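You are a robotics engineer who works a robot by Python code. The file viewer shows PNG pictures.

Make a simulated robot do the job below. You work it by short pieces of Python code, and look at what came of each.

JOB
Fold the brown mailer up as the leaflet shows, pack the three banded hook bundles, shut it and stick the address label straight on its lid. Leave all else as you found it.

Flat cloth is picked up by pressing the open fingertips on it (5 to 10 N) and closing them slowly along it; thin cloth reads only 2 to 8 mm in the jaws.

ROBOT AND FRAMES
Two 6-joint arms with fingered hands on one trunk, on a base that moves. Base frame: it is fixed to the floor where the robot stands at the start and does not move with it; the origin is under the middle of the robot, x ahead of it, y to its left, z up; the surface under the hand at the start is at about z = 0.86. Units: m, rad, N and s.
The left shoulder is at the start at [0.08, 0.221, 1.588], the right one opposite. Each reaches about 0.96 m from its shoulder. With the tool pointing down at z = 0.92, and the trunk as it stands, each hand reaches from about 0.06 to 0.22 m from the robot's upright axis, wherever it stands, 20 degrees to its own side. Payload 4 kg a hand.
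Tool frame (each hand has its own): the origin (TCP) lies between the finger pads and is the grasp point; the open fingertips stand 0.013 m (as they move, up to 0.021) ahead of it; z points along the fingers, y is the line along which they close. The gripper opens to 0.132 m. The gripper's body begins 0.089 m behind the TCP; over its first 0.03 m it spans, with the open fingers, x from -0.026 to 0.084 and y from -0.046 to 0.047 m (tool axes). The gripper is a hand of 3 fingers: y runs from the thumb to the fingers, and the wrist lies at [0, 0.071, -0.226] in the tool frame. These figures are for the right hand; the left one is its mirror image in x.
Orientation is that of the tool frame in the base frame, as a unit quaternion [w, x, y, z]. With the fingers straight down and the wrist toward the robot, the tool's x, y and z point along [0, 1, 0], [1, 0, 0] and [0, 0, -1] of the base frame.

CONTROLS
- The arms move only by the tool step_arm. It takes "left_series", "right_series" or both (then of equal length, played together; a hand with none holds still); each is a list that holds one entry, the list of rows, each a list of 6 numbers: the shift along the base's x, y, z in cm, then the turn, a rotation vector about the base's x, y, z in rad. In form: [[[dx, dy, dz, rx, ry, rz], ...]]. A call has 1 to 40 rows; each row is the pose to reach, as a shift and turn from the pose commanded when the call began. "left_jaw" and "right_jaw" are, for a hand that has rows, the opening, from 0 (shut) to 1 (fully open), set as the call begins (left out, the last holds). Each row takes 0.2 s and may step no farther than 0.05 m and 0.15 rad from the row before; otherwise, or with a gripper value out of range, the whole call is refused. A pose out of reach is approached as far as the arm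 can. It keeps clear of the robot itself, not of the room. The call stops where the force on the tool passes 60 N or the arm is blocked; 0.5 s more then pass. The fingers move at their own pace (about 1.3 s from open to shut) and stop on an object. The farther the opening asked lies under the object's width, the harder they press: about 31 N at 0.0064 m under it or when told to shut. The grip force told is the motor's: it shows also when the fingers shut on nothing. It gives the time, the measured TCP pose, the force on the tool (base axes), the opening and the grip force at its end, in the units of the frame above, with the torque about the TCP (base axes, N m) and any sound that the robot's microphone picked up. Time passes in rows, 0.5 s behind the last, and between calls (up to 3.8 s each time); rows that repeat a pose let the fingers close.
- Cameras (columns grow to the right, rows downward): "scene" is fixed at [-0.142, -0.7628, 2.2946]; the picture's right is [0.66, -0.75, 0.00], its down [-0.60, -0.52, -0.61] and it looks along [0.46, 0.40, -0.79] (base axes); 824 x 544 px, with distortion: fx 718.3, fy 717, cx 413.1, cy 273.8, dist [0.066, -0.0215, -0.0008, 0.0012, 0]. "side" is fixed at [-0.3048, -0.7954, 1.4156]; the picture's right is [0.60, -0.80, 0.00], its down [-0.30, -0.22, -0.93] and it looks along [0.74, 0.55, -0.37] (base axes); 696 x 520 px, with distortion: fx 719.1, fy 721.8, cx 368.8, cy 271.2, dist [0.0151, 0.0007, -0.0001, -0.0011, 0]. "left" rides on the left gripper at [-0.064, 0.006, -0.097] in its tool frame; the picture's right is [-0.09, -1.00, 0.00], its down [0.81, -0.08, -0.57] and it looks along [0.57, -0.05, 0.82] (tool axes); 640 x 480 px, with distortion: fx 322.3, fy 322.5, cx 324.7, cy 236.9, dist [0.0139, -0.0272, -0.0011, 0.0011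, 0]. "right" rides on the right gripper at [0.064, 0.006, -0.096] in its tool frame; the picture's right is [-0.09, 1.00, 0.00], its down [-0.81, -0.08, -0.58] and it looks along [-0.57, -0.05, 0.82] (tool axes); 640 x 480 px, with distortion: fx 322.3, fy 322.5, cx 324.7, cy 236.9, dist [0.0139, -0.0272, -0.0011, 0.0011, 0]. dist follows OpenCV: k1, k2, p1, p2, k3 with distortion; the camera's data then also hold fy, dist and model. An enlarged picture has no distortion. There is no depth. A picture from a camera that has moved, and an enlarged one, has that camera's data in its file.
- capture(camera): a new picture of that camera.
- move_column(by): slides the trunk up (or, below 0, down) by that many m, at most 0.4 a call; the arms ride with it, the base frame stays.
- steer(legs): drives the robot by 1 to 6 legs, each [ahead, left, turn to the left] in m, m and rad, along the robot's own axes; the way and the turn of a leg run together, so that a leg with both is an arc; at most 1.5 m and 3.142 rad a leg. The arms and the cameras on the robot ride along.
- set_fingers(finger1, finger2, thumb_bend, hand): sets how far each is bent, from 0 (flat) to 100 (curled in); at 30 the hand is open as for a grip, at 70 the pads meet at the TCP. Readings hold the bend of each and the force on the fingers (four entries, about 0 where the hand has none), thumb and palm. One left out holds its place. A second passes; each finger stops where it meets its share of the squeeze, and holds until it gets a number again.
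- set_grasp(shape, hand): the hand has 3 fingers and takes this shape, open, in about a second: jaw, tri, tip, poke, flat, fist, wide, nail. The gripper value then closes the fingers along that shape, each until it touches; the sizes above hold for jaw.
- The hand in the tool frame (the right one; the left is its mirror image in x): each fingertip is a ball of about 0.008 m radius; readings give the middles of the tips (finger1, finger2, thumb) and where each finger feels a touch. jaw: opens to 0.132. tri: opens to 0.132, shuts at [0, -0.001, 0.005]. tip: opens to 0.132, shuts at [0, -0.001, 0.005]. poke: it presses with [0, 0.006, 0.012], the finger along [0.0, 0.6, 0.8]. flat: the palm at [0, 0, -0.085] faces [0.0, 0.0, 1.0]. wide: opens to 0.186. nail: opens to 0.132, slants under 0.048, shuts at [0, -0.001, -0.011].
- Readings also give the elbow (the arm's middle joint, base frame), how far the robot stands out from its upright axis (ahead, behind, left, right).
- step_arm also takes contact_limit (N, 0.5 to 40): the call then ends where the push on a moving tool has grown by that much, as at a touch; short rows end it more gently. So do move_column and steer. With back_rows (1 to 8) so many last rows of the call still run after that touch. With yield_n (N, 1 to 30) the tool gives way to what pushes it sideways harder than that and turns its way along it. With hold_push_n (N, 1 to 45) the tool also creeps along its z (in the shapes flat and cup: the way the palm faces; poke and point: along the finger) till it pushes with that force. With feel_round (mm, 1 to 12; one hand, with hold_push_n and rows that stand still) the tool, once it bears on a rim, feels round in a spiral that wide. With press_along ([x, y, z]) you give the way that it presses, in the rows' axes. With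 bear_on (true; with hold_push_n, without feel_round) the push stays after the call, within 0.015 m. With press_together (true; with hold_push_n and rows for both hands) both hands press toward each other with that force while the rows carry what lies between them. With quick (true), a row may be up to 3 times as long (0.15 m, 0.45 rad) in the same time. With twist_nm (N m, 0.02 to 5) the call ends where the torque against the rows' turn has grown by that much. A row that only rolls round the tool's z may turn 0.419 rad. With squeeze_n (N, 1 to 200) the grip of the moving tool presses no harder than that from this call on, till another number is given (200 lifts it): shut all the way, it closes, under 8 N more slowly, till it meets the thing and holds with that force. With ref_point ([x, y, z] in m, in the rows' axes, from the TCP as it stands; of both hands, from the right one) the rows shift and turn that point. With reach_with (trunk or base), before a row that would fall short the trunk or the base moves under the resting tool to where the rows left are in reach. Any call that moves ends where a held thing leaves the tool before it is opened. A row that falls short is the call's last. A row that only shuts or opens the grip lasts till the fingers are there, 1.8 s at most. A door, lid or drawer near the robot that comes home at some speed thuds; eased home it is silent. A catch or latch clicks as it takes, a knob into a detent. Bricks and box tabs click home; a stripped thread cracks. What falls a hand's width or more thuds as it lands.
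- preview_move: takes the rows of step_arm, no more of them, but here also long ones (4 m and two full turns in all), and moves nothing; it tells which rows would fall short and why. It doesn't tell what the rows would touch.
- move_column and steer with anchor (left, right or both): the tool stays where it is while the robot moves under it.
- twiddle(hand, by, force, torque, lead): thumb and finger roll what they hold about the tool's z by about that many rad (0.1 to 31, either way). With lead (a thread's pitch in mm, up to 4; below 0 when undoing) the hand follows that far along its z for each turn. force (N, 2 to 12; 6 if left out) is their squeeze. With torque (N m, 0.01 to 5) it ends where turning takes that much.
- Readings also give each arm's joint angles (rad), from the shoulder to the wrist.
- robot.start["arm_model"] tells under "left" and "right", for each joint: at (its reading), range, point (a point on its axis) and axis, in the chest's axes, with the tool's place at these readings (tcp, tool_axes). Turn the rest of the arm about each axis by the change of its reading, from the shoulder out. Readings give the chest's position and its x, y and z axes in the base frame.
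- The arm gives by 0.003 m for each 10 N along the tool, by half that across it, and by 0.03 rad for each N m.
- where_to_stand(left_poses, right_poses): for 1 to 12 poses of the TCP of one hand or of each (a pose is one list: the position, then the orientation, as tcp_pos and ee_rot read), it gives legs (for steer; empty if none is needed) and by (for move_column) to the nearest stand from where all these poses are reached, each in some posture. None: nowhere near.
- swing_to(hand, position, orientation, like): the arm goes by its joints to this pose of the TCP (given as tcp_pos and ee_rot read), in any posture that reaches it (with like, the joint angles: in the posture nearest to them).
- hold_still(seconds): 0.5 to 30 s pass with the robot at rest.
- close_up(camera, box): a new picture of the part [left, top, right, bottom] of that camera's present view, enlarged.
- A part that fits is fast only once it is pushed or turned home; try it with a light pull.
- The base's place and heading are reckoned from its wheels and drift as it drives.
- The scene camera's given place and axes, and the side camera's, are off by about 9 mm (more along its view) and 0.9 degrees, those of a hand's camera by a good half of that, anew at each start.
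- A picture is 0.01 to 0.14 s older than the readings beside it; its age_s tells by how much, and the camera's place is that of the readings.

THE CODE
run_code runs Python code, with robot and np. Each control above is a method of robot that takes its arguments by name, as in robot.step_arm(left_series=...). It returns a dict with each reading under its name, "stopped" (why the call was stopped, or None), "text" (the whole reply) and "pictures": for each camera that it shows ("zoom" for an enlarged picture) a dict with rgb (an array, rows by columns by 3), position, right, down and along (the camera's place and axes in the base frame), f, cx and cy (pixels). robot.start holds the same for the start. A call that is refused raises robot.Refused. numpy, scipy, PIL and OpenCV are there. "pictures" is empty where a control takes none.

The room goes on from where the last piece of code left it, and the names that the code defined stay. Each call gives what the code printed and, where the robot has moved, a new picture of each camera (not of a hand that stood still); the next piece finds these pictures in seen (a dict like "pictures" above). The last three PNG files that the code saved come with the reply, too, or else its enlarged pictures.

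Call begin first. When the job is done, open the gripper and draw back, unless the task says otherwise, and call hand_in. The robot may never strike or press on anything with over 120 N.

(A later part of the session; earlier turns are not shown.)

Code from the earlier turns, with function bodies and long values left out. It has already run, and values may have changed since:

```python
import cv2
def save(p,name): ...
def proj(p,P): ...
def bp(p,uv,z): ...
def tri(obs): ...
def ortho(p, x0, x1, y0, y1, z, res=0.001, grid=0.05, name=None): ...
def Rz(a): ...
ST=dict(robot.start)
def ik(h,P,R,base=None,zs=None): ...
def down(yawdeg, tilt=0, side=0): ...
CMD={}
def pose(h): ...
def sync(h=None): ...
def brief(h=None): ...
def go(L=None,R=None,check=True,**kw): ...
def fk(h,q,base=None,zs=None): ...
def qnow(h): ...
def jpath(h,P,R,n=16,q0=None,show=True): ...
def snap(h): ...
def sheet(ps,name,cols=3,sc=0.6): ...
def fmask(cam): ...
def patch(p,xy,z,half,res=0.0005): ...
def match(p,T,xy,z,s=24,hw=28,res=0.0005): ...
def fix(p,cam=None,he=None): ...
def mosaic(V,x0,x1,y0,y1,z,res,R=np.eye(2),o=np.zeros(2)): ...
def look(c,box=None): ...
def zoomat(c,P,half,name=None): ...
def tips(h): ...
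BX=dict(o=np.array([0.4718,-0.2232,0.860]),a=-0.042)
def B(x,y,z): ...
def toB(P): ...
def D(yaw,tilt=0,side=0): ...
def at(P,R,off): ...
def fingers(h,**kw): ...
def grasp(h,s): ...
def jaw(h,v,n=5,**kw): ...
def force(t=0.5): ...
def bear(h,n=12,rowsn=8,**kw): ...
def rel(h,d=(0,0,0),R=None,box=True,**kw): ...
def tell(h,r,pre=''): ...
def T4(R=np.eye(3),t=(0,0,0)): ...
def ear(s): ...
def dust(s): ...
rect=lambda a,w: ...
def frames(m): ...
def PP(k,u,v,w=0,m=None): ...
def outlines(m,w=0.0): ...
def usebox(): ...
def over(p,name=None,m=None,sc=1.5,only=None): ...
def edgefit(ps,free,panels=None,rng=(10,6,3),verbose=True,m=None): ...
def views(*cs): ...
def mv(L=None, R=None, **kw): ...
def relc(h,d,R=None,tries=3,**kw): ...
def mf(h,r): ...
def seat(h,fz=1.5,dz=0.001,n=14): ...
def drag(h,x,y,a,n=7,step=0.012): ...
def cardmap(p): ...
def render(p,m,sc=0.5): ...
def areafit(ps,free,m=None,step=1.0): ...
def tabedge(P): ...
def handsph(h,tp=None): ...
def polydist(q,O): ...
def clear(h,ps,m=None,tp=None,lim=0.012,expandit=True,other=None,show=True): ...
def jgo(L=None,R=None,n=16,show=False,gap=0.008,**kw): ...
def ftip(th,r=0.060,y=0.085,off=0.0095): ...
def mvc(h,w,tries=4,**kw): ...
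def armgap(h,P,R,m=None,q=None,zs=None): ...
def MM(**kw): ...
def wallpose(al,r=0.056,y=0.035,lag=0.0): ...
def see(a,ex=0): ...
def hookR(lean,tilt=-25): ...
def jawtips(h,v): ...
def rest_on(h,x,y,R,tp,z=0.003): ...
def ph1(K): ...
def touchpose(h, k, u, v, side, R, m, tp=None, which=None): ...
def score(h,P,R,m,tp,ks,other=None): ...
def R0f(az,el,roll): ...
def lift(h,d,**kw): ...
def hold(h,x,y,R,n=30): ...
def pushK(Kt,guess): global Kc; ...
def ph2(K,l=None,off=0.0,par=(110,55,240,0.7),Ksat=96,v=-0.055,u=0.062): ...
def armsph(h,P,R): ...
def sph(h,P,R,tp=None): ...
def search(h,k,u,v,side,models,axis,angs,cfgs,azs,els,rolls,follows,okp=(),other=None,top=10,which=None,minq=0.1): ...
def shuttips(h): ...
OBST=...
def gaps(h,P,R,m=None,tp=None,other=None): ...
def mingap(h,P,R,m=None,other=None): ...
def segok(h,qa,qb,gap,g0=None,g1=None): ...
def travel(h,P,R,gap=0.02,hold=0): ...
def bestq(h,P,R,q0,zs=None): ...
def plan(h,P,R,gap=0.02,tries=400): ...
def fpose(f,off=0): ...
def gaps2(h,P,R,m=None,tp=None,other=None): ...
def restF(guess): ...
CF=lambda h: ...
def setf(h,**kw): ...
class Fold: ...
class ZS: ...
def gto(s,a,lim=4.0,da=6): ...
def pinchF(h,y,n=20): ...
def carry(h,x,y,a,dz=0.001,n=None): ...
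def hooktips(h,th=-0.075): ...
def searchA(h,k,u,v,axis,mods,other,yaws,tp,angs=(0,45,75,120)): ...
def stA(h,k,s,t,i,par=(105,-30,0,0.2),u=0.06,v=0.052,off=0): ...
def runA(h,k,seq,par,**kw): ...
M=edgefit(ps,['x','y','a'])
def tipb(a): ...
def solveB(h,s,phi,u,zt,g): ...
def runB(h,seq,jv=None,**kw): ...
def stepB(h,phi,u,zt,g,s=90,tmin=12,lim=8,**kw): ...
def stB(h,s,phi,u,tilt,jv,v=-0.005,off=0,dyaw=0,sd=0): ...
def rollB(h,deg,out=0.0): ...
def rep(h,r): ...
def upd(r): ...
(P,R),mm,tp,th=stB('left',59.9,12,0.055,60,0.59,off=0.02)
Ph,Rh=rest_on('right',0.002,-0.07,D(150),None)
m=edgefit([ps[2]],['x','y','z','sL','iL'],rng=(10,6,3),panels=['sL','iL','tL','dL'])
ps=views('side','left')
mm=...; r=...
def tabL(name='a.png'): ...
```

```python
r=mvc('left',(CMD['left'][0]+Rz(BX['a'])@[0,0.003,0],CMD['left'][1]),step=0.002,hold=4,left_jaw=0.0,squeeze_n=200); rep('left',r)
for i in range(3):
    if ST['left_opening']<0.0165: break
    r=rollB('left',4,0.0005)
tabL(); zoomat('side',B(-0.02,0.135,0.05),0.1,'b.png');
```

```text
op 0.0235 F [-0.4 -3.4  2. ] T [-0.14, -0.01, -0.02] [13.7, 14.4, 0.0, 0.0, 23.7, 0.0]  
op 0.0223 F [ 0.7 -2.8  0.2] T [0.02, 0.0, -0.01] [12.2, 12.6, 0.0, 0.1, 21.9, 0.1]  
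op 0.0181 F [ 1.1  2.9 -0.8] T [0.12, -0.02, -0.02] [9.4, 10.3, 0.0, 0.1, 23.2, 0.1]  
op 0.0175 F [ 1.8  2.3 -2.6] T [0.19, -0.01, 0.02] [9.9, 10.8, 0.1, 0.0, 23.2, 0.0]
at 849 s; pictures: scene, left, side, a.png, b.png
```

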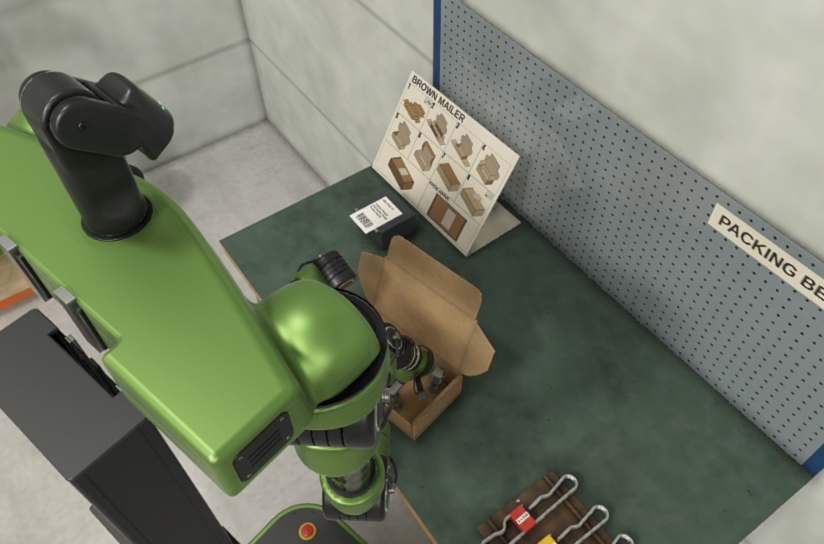

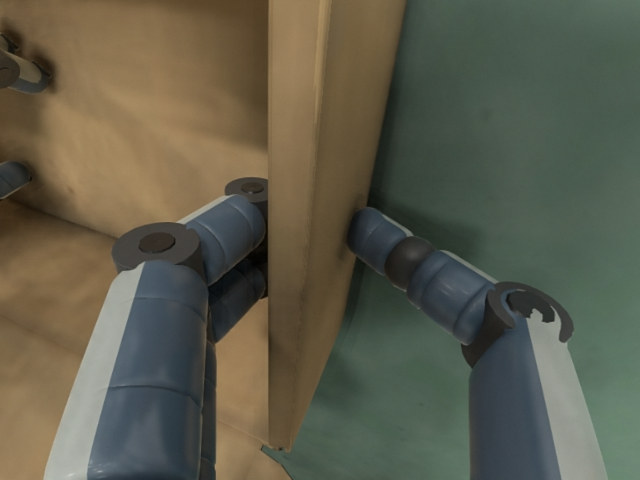

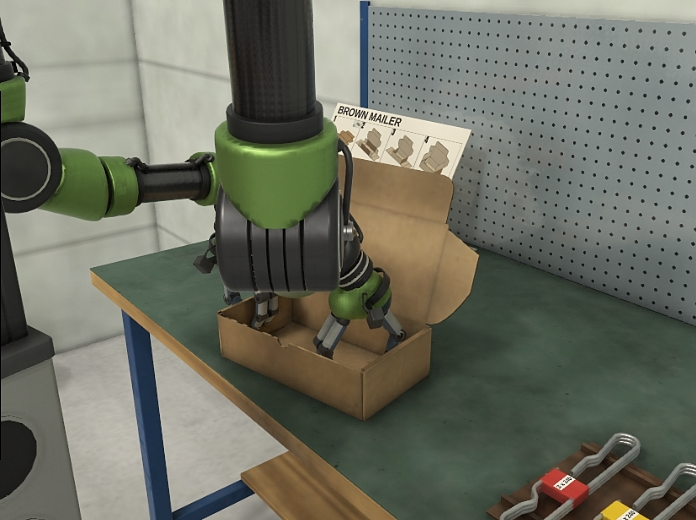

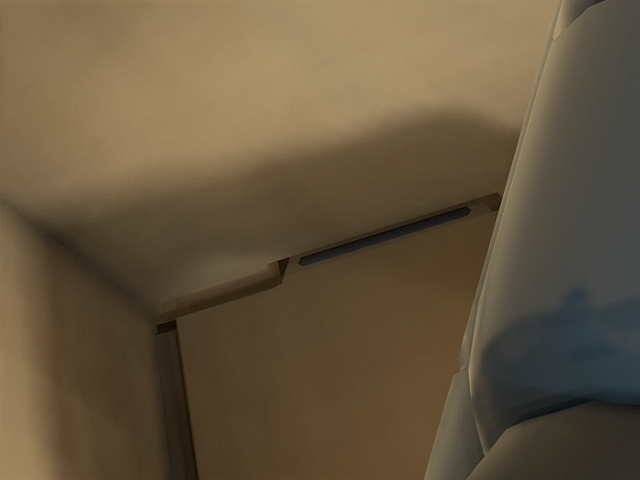

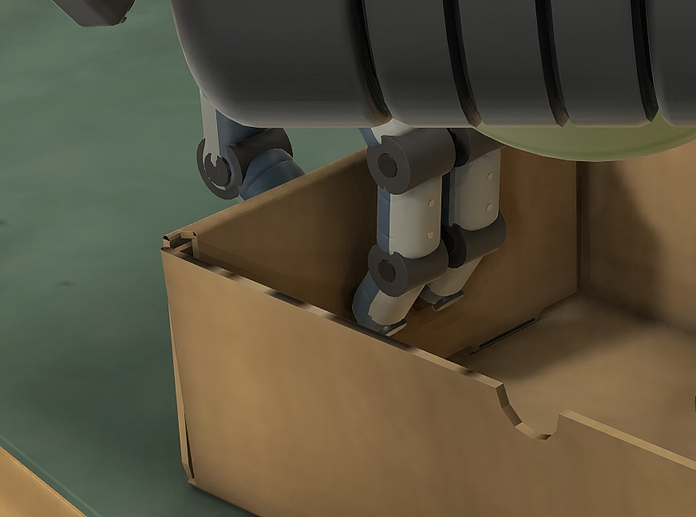

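```python
for i in range(3):
    r=rollB('left',-4,0.0005)
tabL('a.png')
r=jaw('left',0.115,6); rep('left',r)
tabL('b.png'); zoomat('side',B(-0.02,0.135,0.05),0.1,'c.png');
```

```text
op 0.014 F [-0.3  1.9 -0.8] T [0.06, -0.03, 0.0] [9.9, 11.1, 0.0, 0.0, 23.4, 0.1]  
op 0.0133 F [-0.6  2.1  0.2] T [0.01, -0.01, -0.01] [9.8, 10.8, 0.0, 0.0, 22.5, 0.0]  
op 0.0128 F [1.2 0.2 0.1] T [-0.04, -0.02, -0.02] [11.2, 12.3, 0.1, 0.0, 22.1, 0.0]  
   *** heard: click, click at 856.3
op 0.0156 F [-0.1 -0.8  1.3] T [0.02, -0.02, -0.01] [1.5, 2.1, 0.0, 0.1, 2.1, 0.0]  HEARD click, click
at 856 s; pictures: scene, left, side, a.png, b.png, c.png
```

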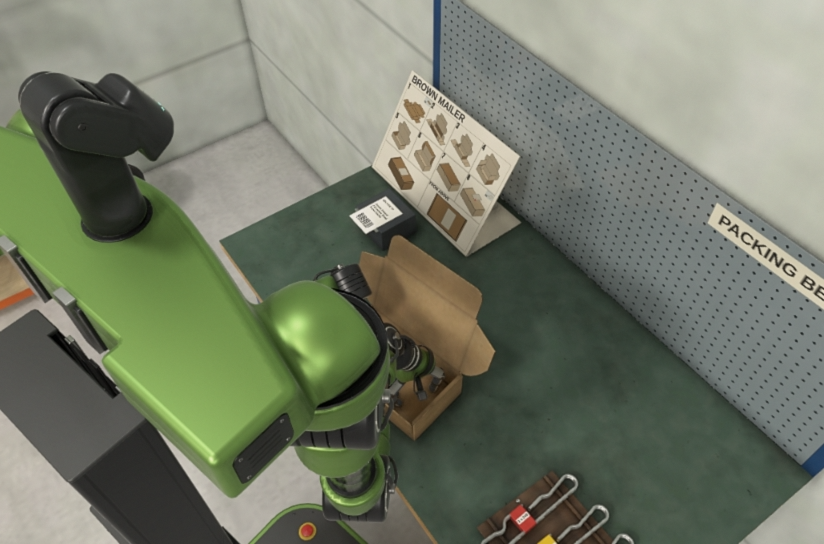

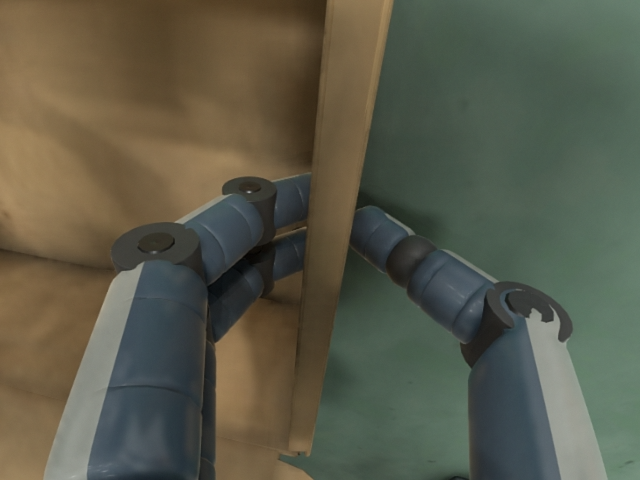

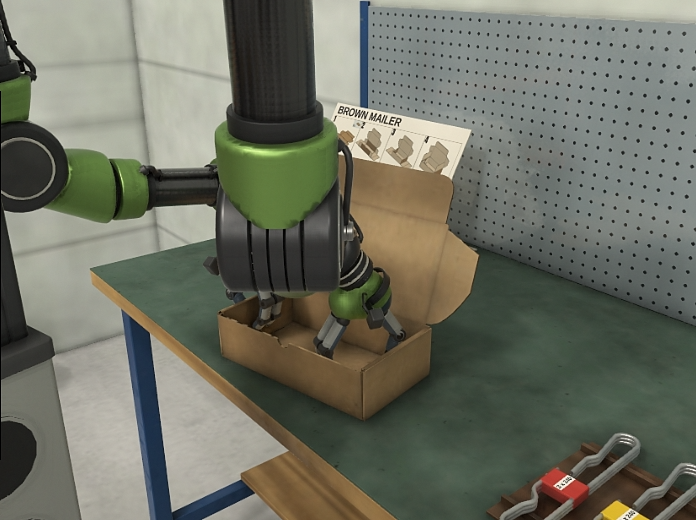

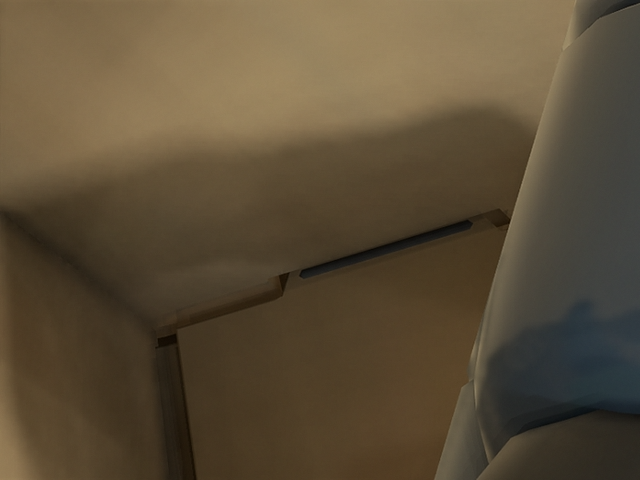

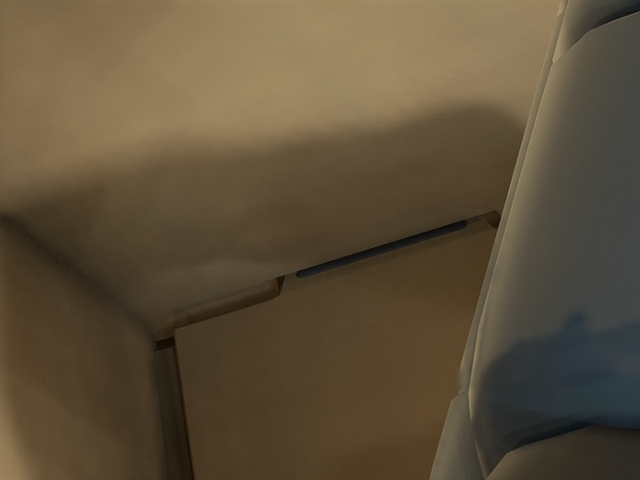

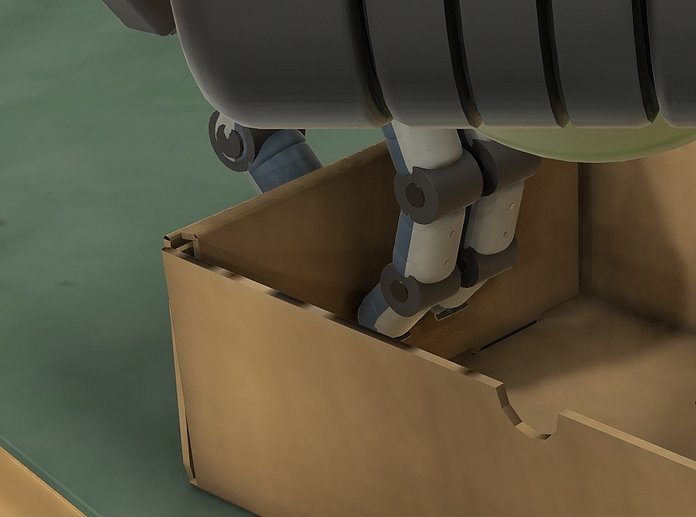

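```python
for v in (0.15,0.2,0.3):
    r=jaw('left',v,4); rep('left',r)
M.update(sL=88.5,tL=75,iL=104,eFL=90,eKL=90)
r=relc('left',[0,0.003,0.07],step=0.015)
tp=np.array(ST['left_fingertips']); R=D(-90,8)
top=PP('tL',0.006,0); print(top, toB(top))
P,_=at(top+Rz(BX['a'])@[0,0,0.0095],R,tp[:2].mean(0))
clear('left',[(P+[0,0,0.012],R),(P,R)])
go(L=[(P+[0,0,0.012],R)],step=0.015,quiet=True,hold=1)
ps=views('left'); over(ps[0],'a.png'); tabL('b.png')
```

```text
op 0.0181 F [ 0.  -0.9  0.1] T [-0.02, -0.03, -0.01] [0.1, 0.1, 0.0, 0.0, 0.1, 0.0]  
   *** heard: click, click at 859.1
op 0.0265 F [ 0.  -0.2  0.1] T [0.0, -0.02, -0.01] [0.0, 0.0, 0.0, 0.1, 0.0, 0.1]  HEARD click, click
op 0.04 F [ 0.1  0.  -0.2] T [0.0, 0.02, -0.03] [0.0, 0.0, 0.1, 0.0, 0.0, 0.0]  
[ 0.4313 -0.0293  0.9387] [0.     0.1377 0.0787]
left gaps: sL 4mm(f1_d@5/6), tL -0mm(f1_d@5/6), iL 1mm(f1_d@5/6)
at 863 s; pictures: scene, left, side, a.png, b.png
```

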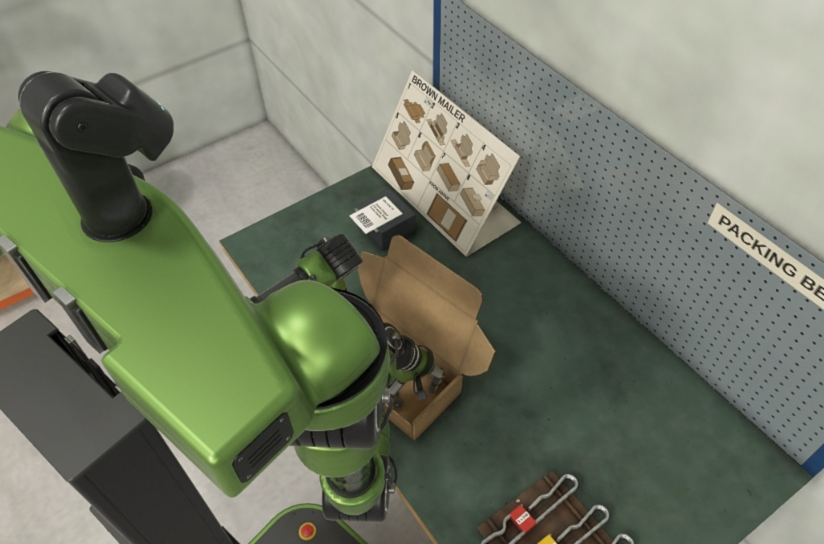

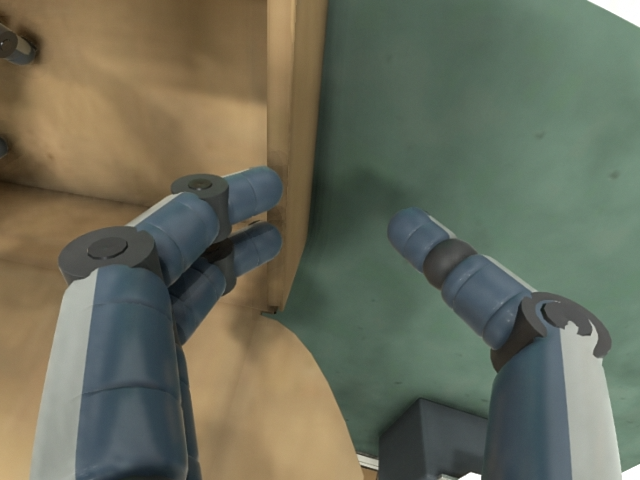

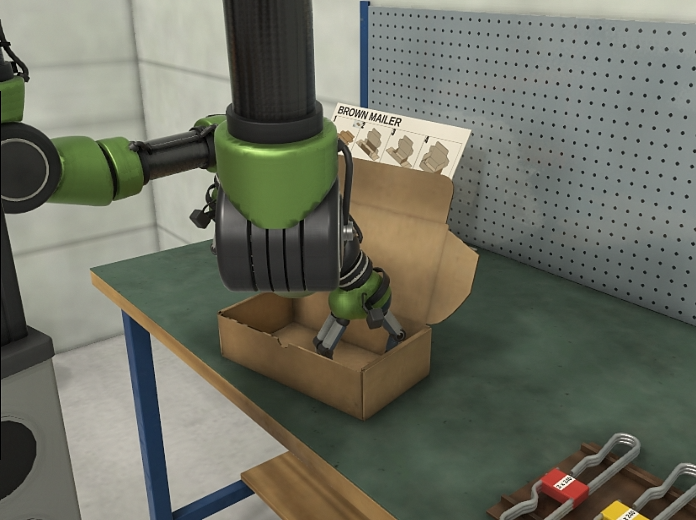

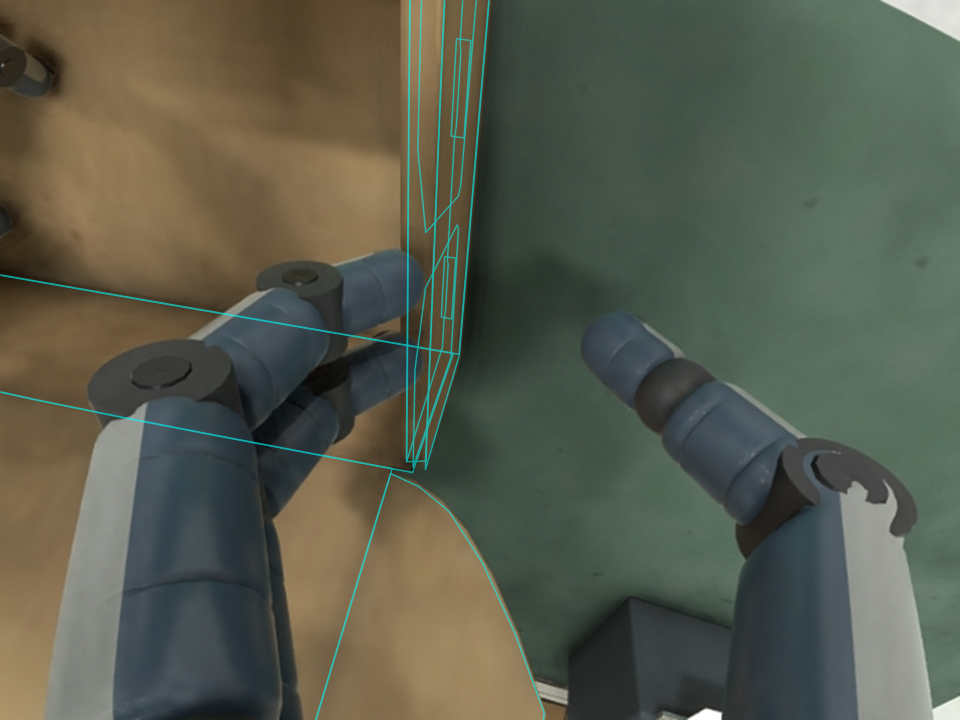

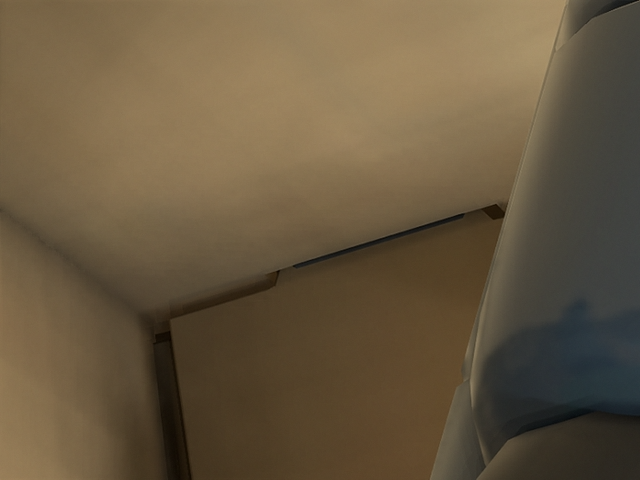

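```python
r=go(L=[(P+[0,-0.0005,-0.006],R)],step=0.004,contact_limit=5,quiet=True); rep('left',r)
r=upd(robot.step_arm(left_series=[[[0]*6]*8],hold_push_n=22,bear_on=True,press_along=[0,0,-1])); sync('left'); rep('left',r); print(tips('left'),ST['left_touch'])
force(1.0); tabL('a.png')
r=lift('left',[0,0,0.04],step=0.005); rep('left',r)
tabL('b.png'); zoomat('side',B(-0.02,0.135,0.05),0.1,'c.png');
```

```text
op 0.0402 F [ 0.2 -0.5 -0.6] T [0.0, 0.02, 0.03] [0.2, 0.0, 0.1, 0.0, 0.0, 0.0] stopped in row 5 (left hand): the force on the tool changed  
op 0.0402 F [-3.9 -0.2 17.2] T [-0.62, 0.13, -0.17] [12.2, 10.5, 0.0, 0.0, 0.0, 0.1]  
[[ 0.4218 -0.0306  0.9474]
 [ 0.4444 -0.0305  0.9479]
 [ 0.435   0.0257  0.9397]] [[-0.0125, 0.0294, 0.0145], [0.0102, 0.0267, 0.0138], None]
op 0.0397 F [-0.   0.5  0.3] T [-0.04, 0.02, 0.0] [0.0, 0.1, 0.0, 0.1, 0.0, 0.0]
at 871 s; pictures: scene, left, side, a.png, b.png, c.png
```

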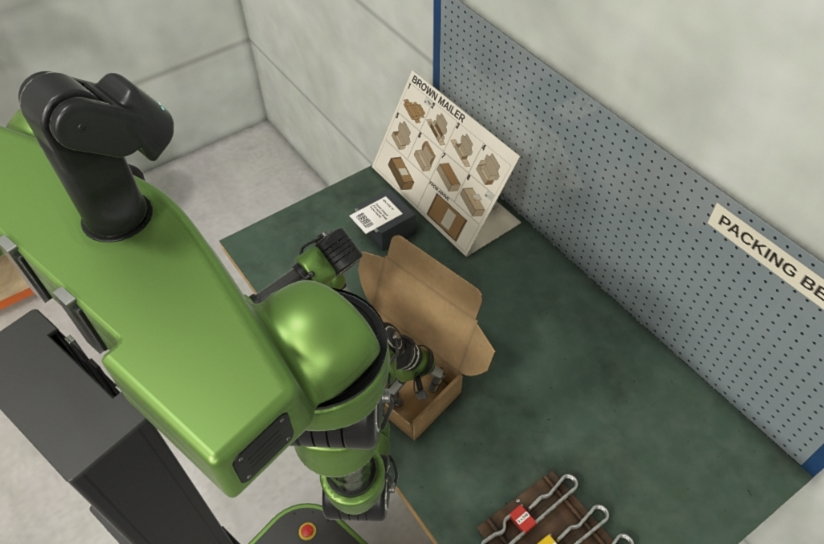

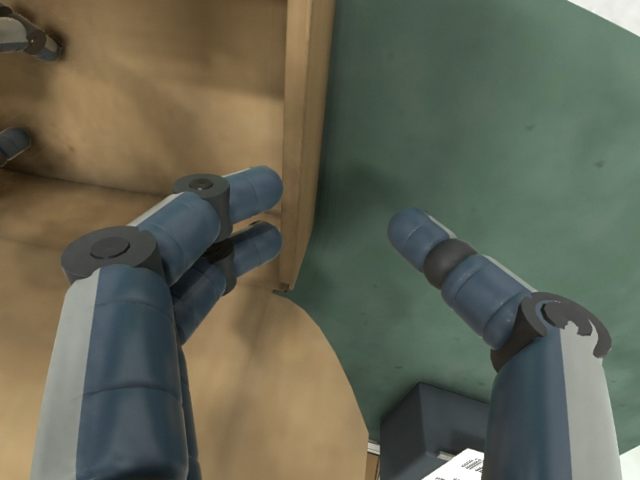

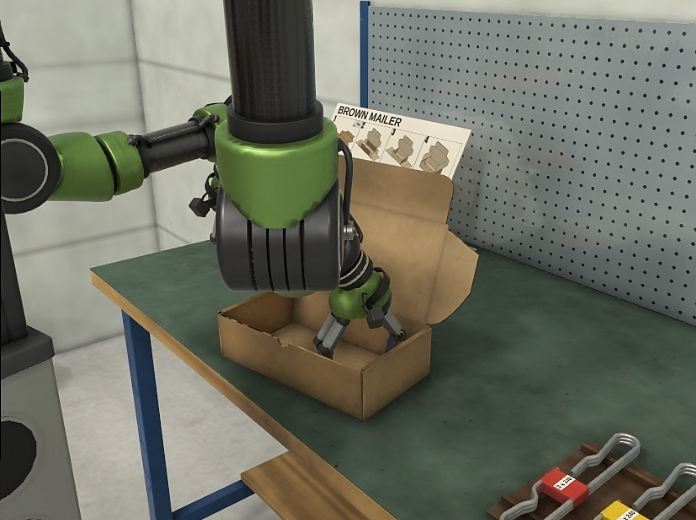

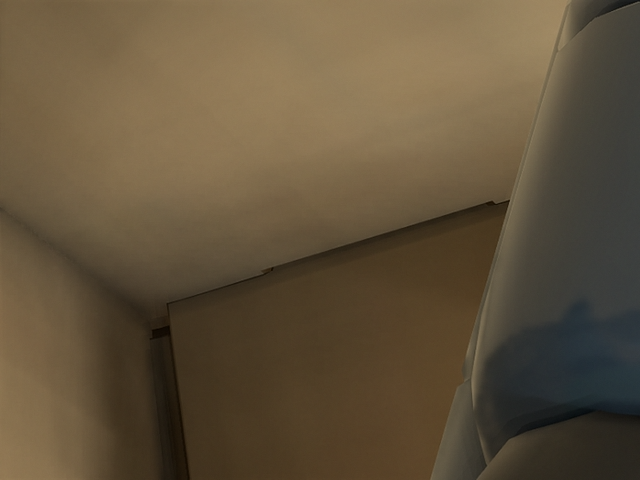

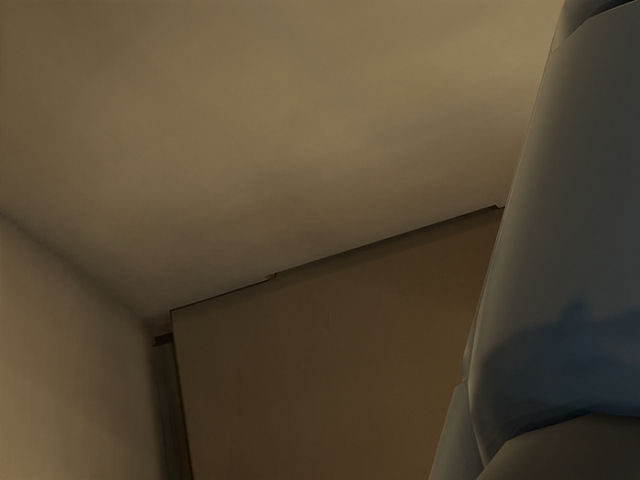

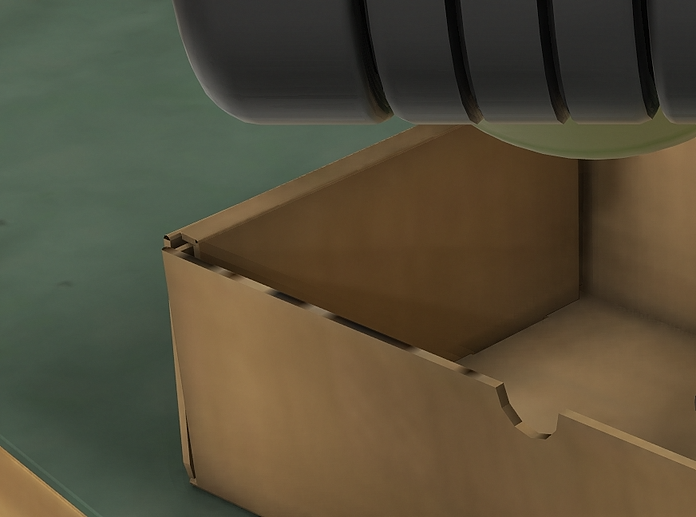

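```python
M.update(sL=89,tL=88,iL=92,z=0)
relc('left',[0,0.08,0.05],step=0.03)
r=lift('right',[0,0,0.12],step=0.015)
R=down(76.5,0,0)
P=np.array([0.33,-0.66,1.06])
print(ik('right',P,R))
travel('right',P,R,gap=0.02); brief('right')
pA=look('right'); save(pA,'a.png')
```

```text
[(0.38970010347035755, array([ 0.5667, -0.157 ,  2.0565, -0.6529, -1.6174, -2.0343])), (0.3736313172263652, array([ 0.5667, -0.157 ,  2.0565,  2.4887,  1.6174,  1.1073]))]
R p [ 0.3314 -0.6611  1.0596] z [ 0.  0. -1.] y [0.23 0.97 0.  ] F [-0.2, -0.6, 0.0] op 0.0662 fing [0.0, 0.0, 0.0, 0.0, 0.1, 0.1]
at 881 s; pictures: scene, right, left, side, a.png
```

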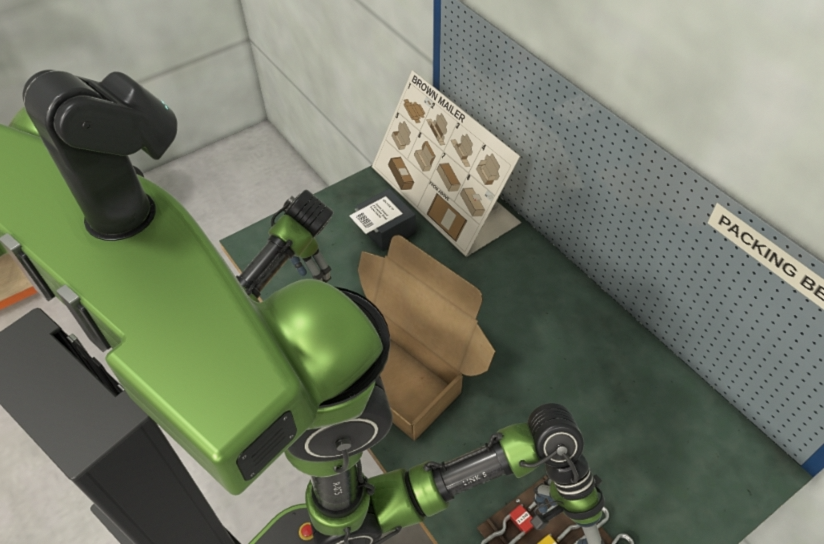

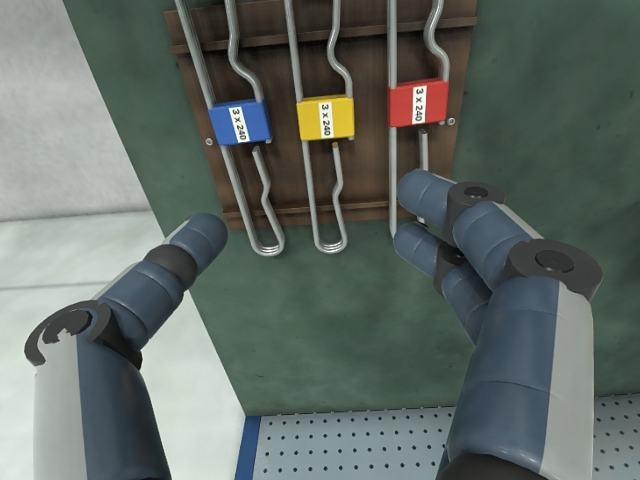

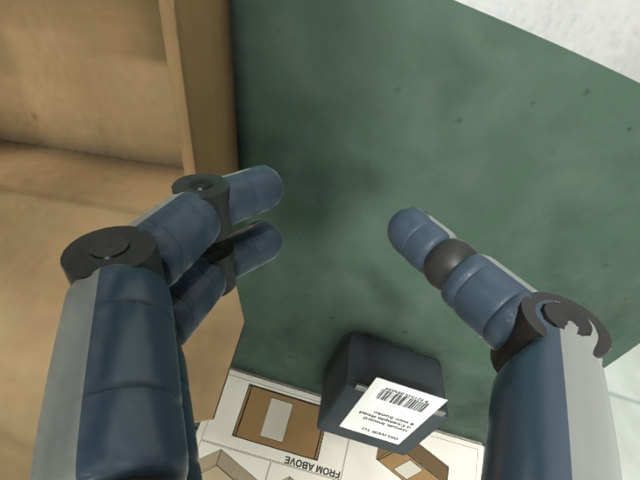

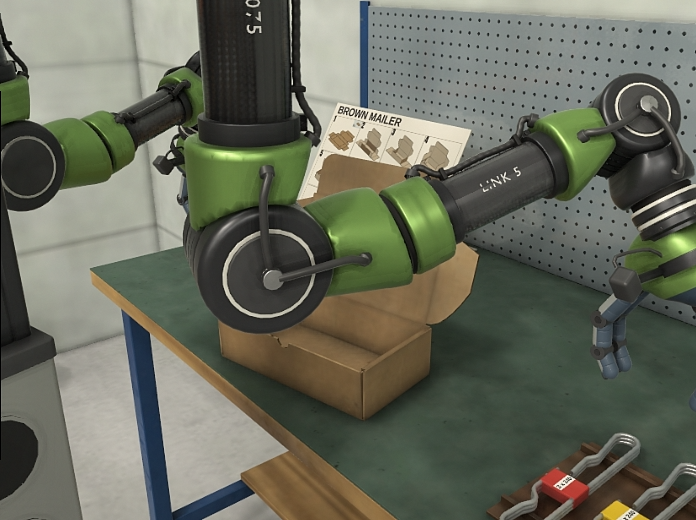

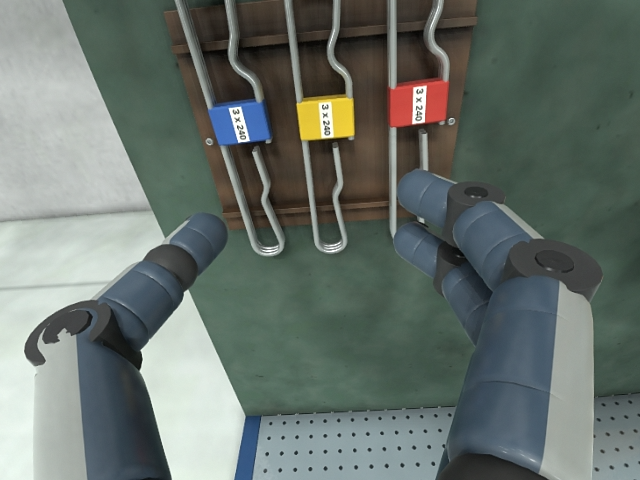

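```python
zA=look('right',[190,60,470,270]); save(zA,'a.png')
jaw('right',1.0,3)
go(R=(np.array([0.26,-0.60,1.05]),R),quiet=True,hold=2)
pB=look('right'); save(pB,'b.png')
zS=zoomat('side',np.array([0.37,-0.62,0.9]),0.1,'c.png')
```

```text
at 884 s; pictures: scene, right, side, a.png, b.png, c.png
```

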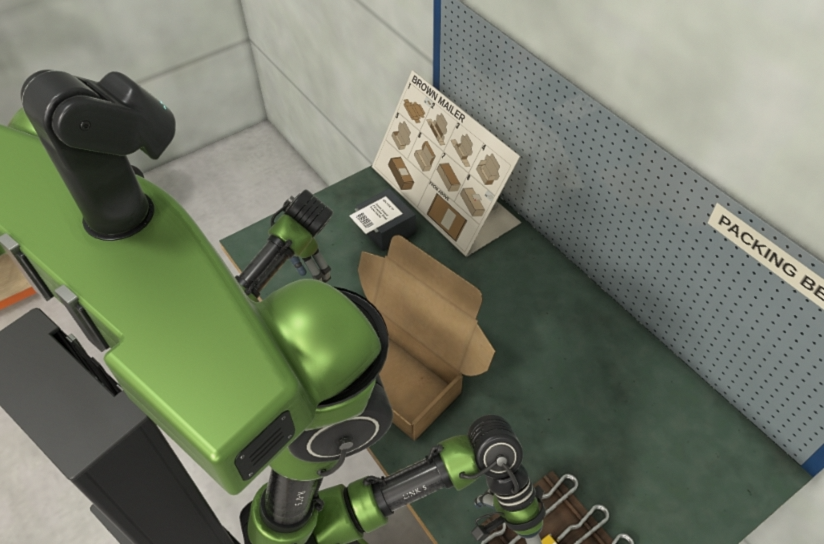

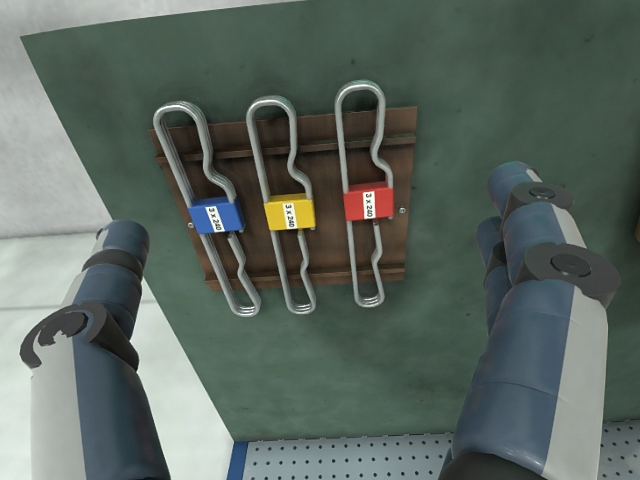

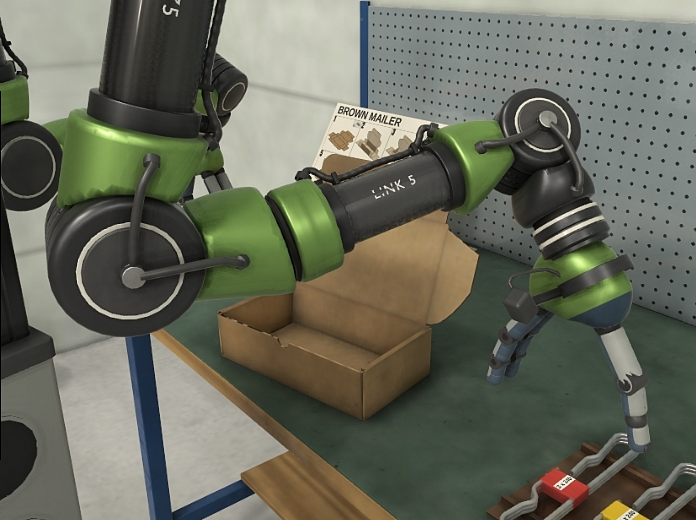

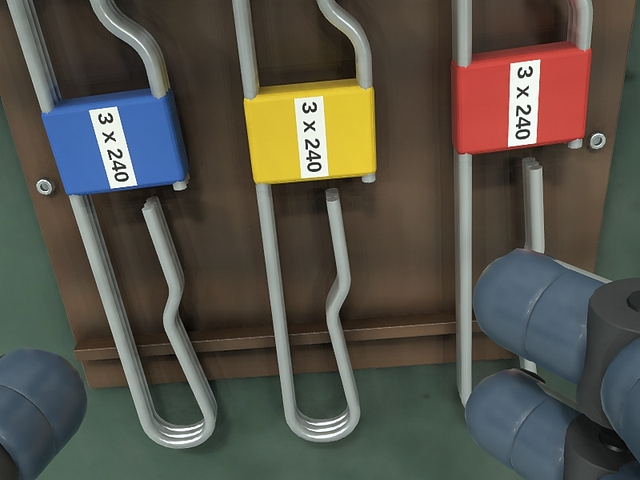

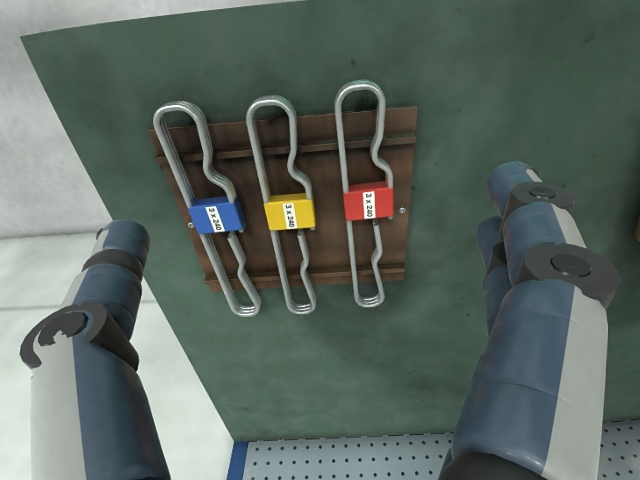

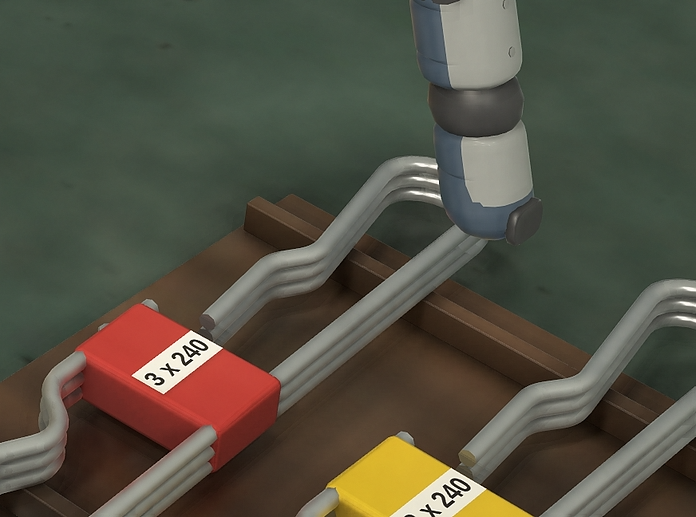

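```python
zB=look('right',[130,60,450,330]); 
def lab_c(p,guess,r=22):
    im=np.asarray(p['rgb']).astype(int); u,v=map(int,guess)
    sub=im[v-r:v+r,u-r:u+r]; mx=sub.max(2); mn=sub.min(2)
    m=((mn>170)&(mx-mn<40)).astype(np.uint8); m=cv2.morphologyEx(m,cv2.MORPH_CLOSE,np.ones((5,5),np.uint8))
    n,l,st,c=cv2.connectedComponentsWithStats(m); i=1+st[1:,4].argmax()
    pts=np.argwhere(l==i)[:,::-1].astype(np.float32); hull=cv2.convexHull(pts); mo=cv2.moments(hull)
    return np.array([mo['m10']/mo['m00']+u-r,mo['m01']/mo['m00']+v-r])
gA={'blue':(239,124),'yellow':(326,119),'red':(420,104)}; gB={'blue':(214,219),'yellow':(290,215),'red':(369,205)}
BU={}
for k in gA:
    a=lab_c(pA,gA[k]); b=lab_c(pB,gB[k],17); X=tri([(pA,a),(pB,b)]); print(k,a,b,X)
print(tri([(pA,lab_c(pA,gA['red'])),(pB,lab_c(pB,gB['red'],17)),(zS,(177,362))]))
```

```text
blue [238.8165 124.0244] [214.8093 218.8608] (array([ 0.3196, -0.7222,  0.891 ]), [4.472461671352438e-05, 4.472461671341883e-05])
yellow [325.8975 119.6188] [289.6224 215.8927] (array([ 0.3385, -0.6534,  0.892 ]), [8.368361285063515e-05, 8.368361285070289e-05])
red [418.8498 104.9094] [368.9241 204.9627] (array([ 0.3513, -0.5799,  0.891 ]), [0.00019611597108157172, 0.00019611597108163317])
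(array([ 0.3516, -0.5803,  0.8906]), [0.000592723487509488, 0.0002824417492593683, 0.0008193465544222416])
at 884 s; pictures: 916_zoom.png
```

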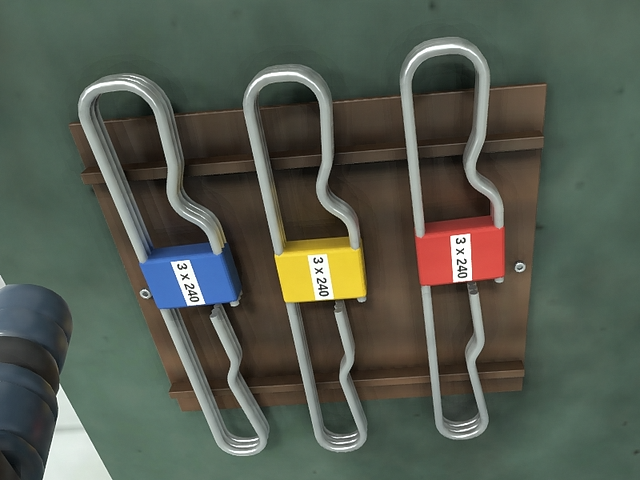

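```python
ortho(zB,0.17,0.51,-0.80,-0.50,0.889,res=0.0004,name='a.png');
print(tri([(pA,(451,122)),(pB,(402,211))]), tri([(pA,(209,142)),(pB,(190.5,225.5))]))
```

```text
(array([ 0.3818, -0.5506,  0.8691]), [4.123341997027007e-05, 4.1233419970214275e-05]) (array([ 0.3299, -0.7632,  0.8682]), [0.0002077696010358084, 0.00020776960103568133])
at 884 s; pictures: a.png
```

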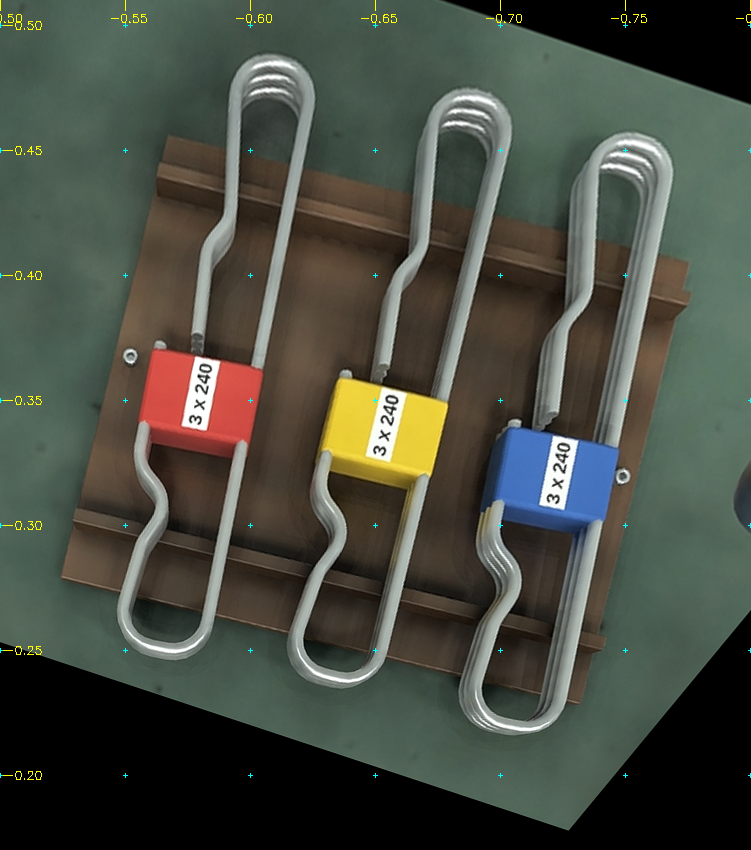

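```python
BU={'red':dict(c=np.array([0.3513,-0.5801,0.891]),a=-11.2),'yellow':dict(c=np.array([0.3385,-0.6534,0.891]),a=-13.9),'blue':dict(c=np.array([0.3196,-0.7222,0.891]),a=-11.7)}
OBST['tray']=((0.345,-0.66),(0.15,0.13),0.893)
for jv in (0.34,0.40):
  tp=jawtips('right',jv)
  for z in (0.017,0.035):
    for x in (-0.02,-0.01,0,0.01,0.02):
        P=B(x,-0.013,z); R=D(180); g=gaps('right',P,R,tp=tp)
        print(jv,z,x,{k:(round(d*1e3),str(n)) for k,(d,n) in g.items() if d<0.012 and k in('F','K','lid','tuck','hand','base')},[round(m,2) for m,_ in ik('right',P,R)][:1])
C,r,N=sph('right',np.array([0.35,-0.58,0.887]),down(78.8),jawtips('right',0.4))
for c,rr,n in zip(C,r,N):
    if c[2]<0.93: print(n,(down(78.8).T@(c-[0.35,-0.58,0.887])).round(4),rr)
```

```text
0.34 0.017 -0.02 {'base': (1, 'f1_d'), 'F': (-7, 'f2_p')} [0.91]
0.34 0.017 -0.01 {'base': (1, 'f1_d'), 'F': (3, 'f2_p')} [0.89]
0.34 0.017 0 {'base': (1, 'f1_d')} [0.88]
0.34 0.017 0.01 {'base': (1, 'f1_d'), 'K': (3, 'th_p'), 'lid': (10, 'th_p')} [0.86]
0.34 0.017 0.02 {'base': (1, 'f1_d'), 'K': (-7, 'th_p'), 'lid': (1, 'th_p')} [0.84]
0.34 0.035 -0.02 {'F': (-5, 'f1_p')} [0.87]
0.34 0.035 -0.01 {'F': (5, 'f1_p')} [0.86]
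0.34 0.035 0 {} [0.84]
0.34 0.035 0.01 {'K': (4, 'th_p'), 'lid': (4, 'th_p')} [0.82]
0.34 0.035 0.02 {'K': (-5, 'th_p'), 'lid': (-5, 'th_p')} [0.8]
0.4 0.017 -0.02 {'base': (1, 'f1_d'), 'F': (-9, 'f2_p')} [0.91]
0.4 0.017 -0.01 {'base': (1, 'f1_d'), 'F': (1, 'f2_p')} [0.89]
0.4 0.017 0 {'base': (1, 'f1_d'), 'F': (11, 'f2_p'), 'K': (11, 'th_p')} [0.88]
0.4 0.017 0.01 {'base': (1, 'f1_d'), 'K': (1, 'th_p'), 'lid': (8, 'th_p')} [0.86]
0.4 0.017 0.02 {'base': (1, 'f1_d'), 'K': (-9, 'th_p'), 'lid': (-1, 'th_p')} [0.84]
0.4 0.035 -0.02 {'F': (-7, 'f1_p')} [0.87]
0.4 0.035 -0.01 {'F': (3, 'f1_p')} [0.86]
0.4 0.035 0 {} [0.84]
0.4 0.035 0.01 {'K': (3, 'th_p'), 'lid': (3, 'th_p')} [0.82]
0.4 0.035 0.02 {'K': (-6, 'th_p'), 'lid': (-7, 'th_p')} [0.8]
f1_p [ 0.012   0.0572 -0.0422] 0.011
f1_m [ 0.012   0.0553 -0.0344] 0.0095
f1_m [ 0.012   0.0533 -0.0267] 0.0095
f1_m [ 0.012   0.0513 -0.0189] 0.0095
f1_m [ 0.012   0.0493 -0.0112] 0.0095
f1_d [ 0.012   0.0456 -0.0071] 0.008
f1_d [ 0.012   0.0419 -0.0031] 0.008
f1_d [0.012  0.0381 0.001 ] 0.008
f1_d [0.012  0.0344 0.005 ] 0.008
f2_p [-0.012   0.0572 -0.0422] 0.011
f2_m [-0.012   0.0553 -0.0344] 0.0095
f2_m [-0.012   0.0533 -0.0267] 0.0095
f2_m [-0.012   0.0513 -0.0189] 0.0095
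f2_m [-0.012   0.0493 -0.0112] 0.0095
f2_d [-0.012   0.0456 -0.0071] 0.008
f2_d [-0.012   0.0419 -0.0031] 0.008
f2_d [-0.012   0.0381  0.001 ] 0.008
f2_d [-0.012   0.0344  0.005 ] 0.008
th_m [ 0.     -0.0533 -0.0383] 0.0095
th_m [ 0.     -0.0505 -0.0308] 0.0095
th_m [ 0.     -0.0477 -0.0233] 0.0095
th_m [ 0.     -0.0449 -0.0158] 0.0095
th_d [-0.     -0.0426 -0.0109] 0.008
th_d [-0.     -0.0402 -0.0059] 0.008
th_d [ 0.     -0.0378 -0.001 ] 0.008
th_d [-0.     -0.0354  0.004 ] 0.008
at 884 s; pictures: none, as the robot has not moved
```

```python
def bpose(k,dz=0.0,al=0.002):
    b=BU[k]; a=np.radians(b['a']); R=down(b['a']+90)
    return (np.array([b['c'][0]+al*np.cos(a),b['c'][1]+al*np.sin(a),0.8895+dz]),R)
jaw('right',0.41,3)
P,R=bpose('red')
go(R=[(P+[0,0,0.06],R)],quiet=True); sync('right')
go(R=[(P+[0,0,0.022],R)],step=0.015,quiet=True,hold=2); print(CMD['right'][0]-pose('right')[0])
p=look('right'); c=lab_c(p,proj(p,BU['red']['c'])[0],45); print(bp(p,c,0.891))
zoomat('side',P,0.07,'a.png');
```

```text
[ 0.0002 -0.0004 -0.0006]
[[ 0.349  -0.5794  0.891 ]]
at 889 s; pictures: scene, right, side, a.png
```

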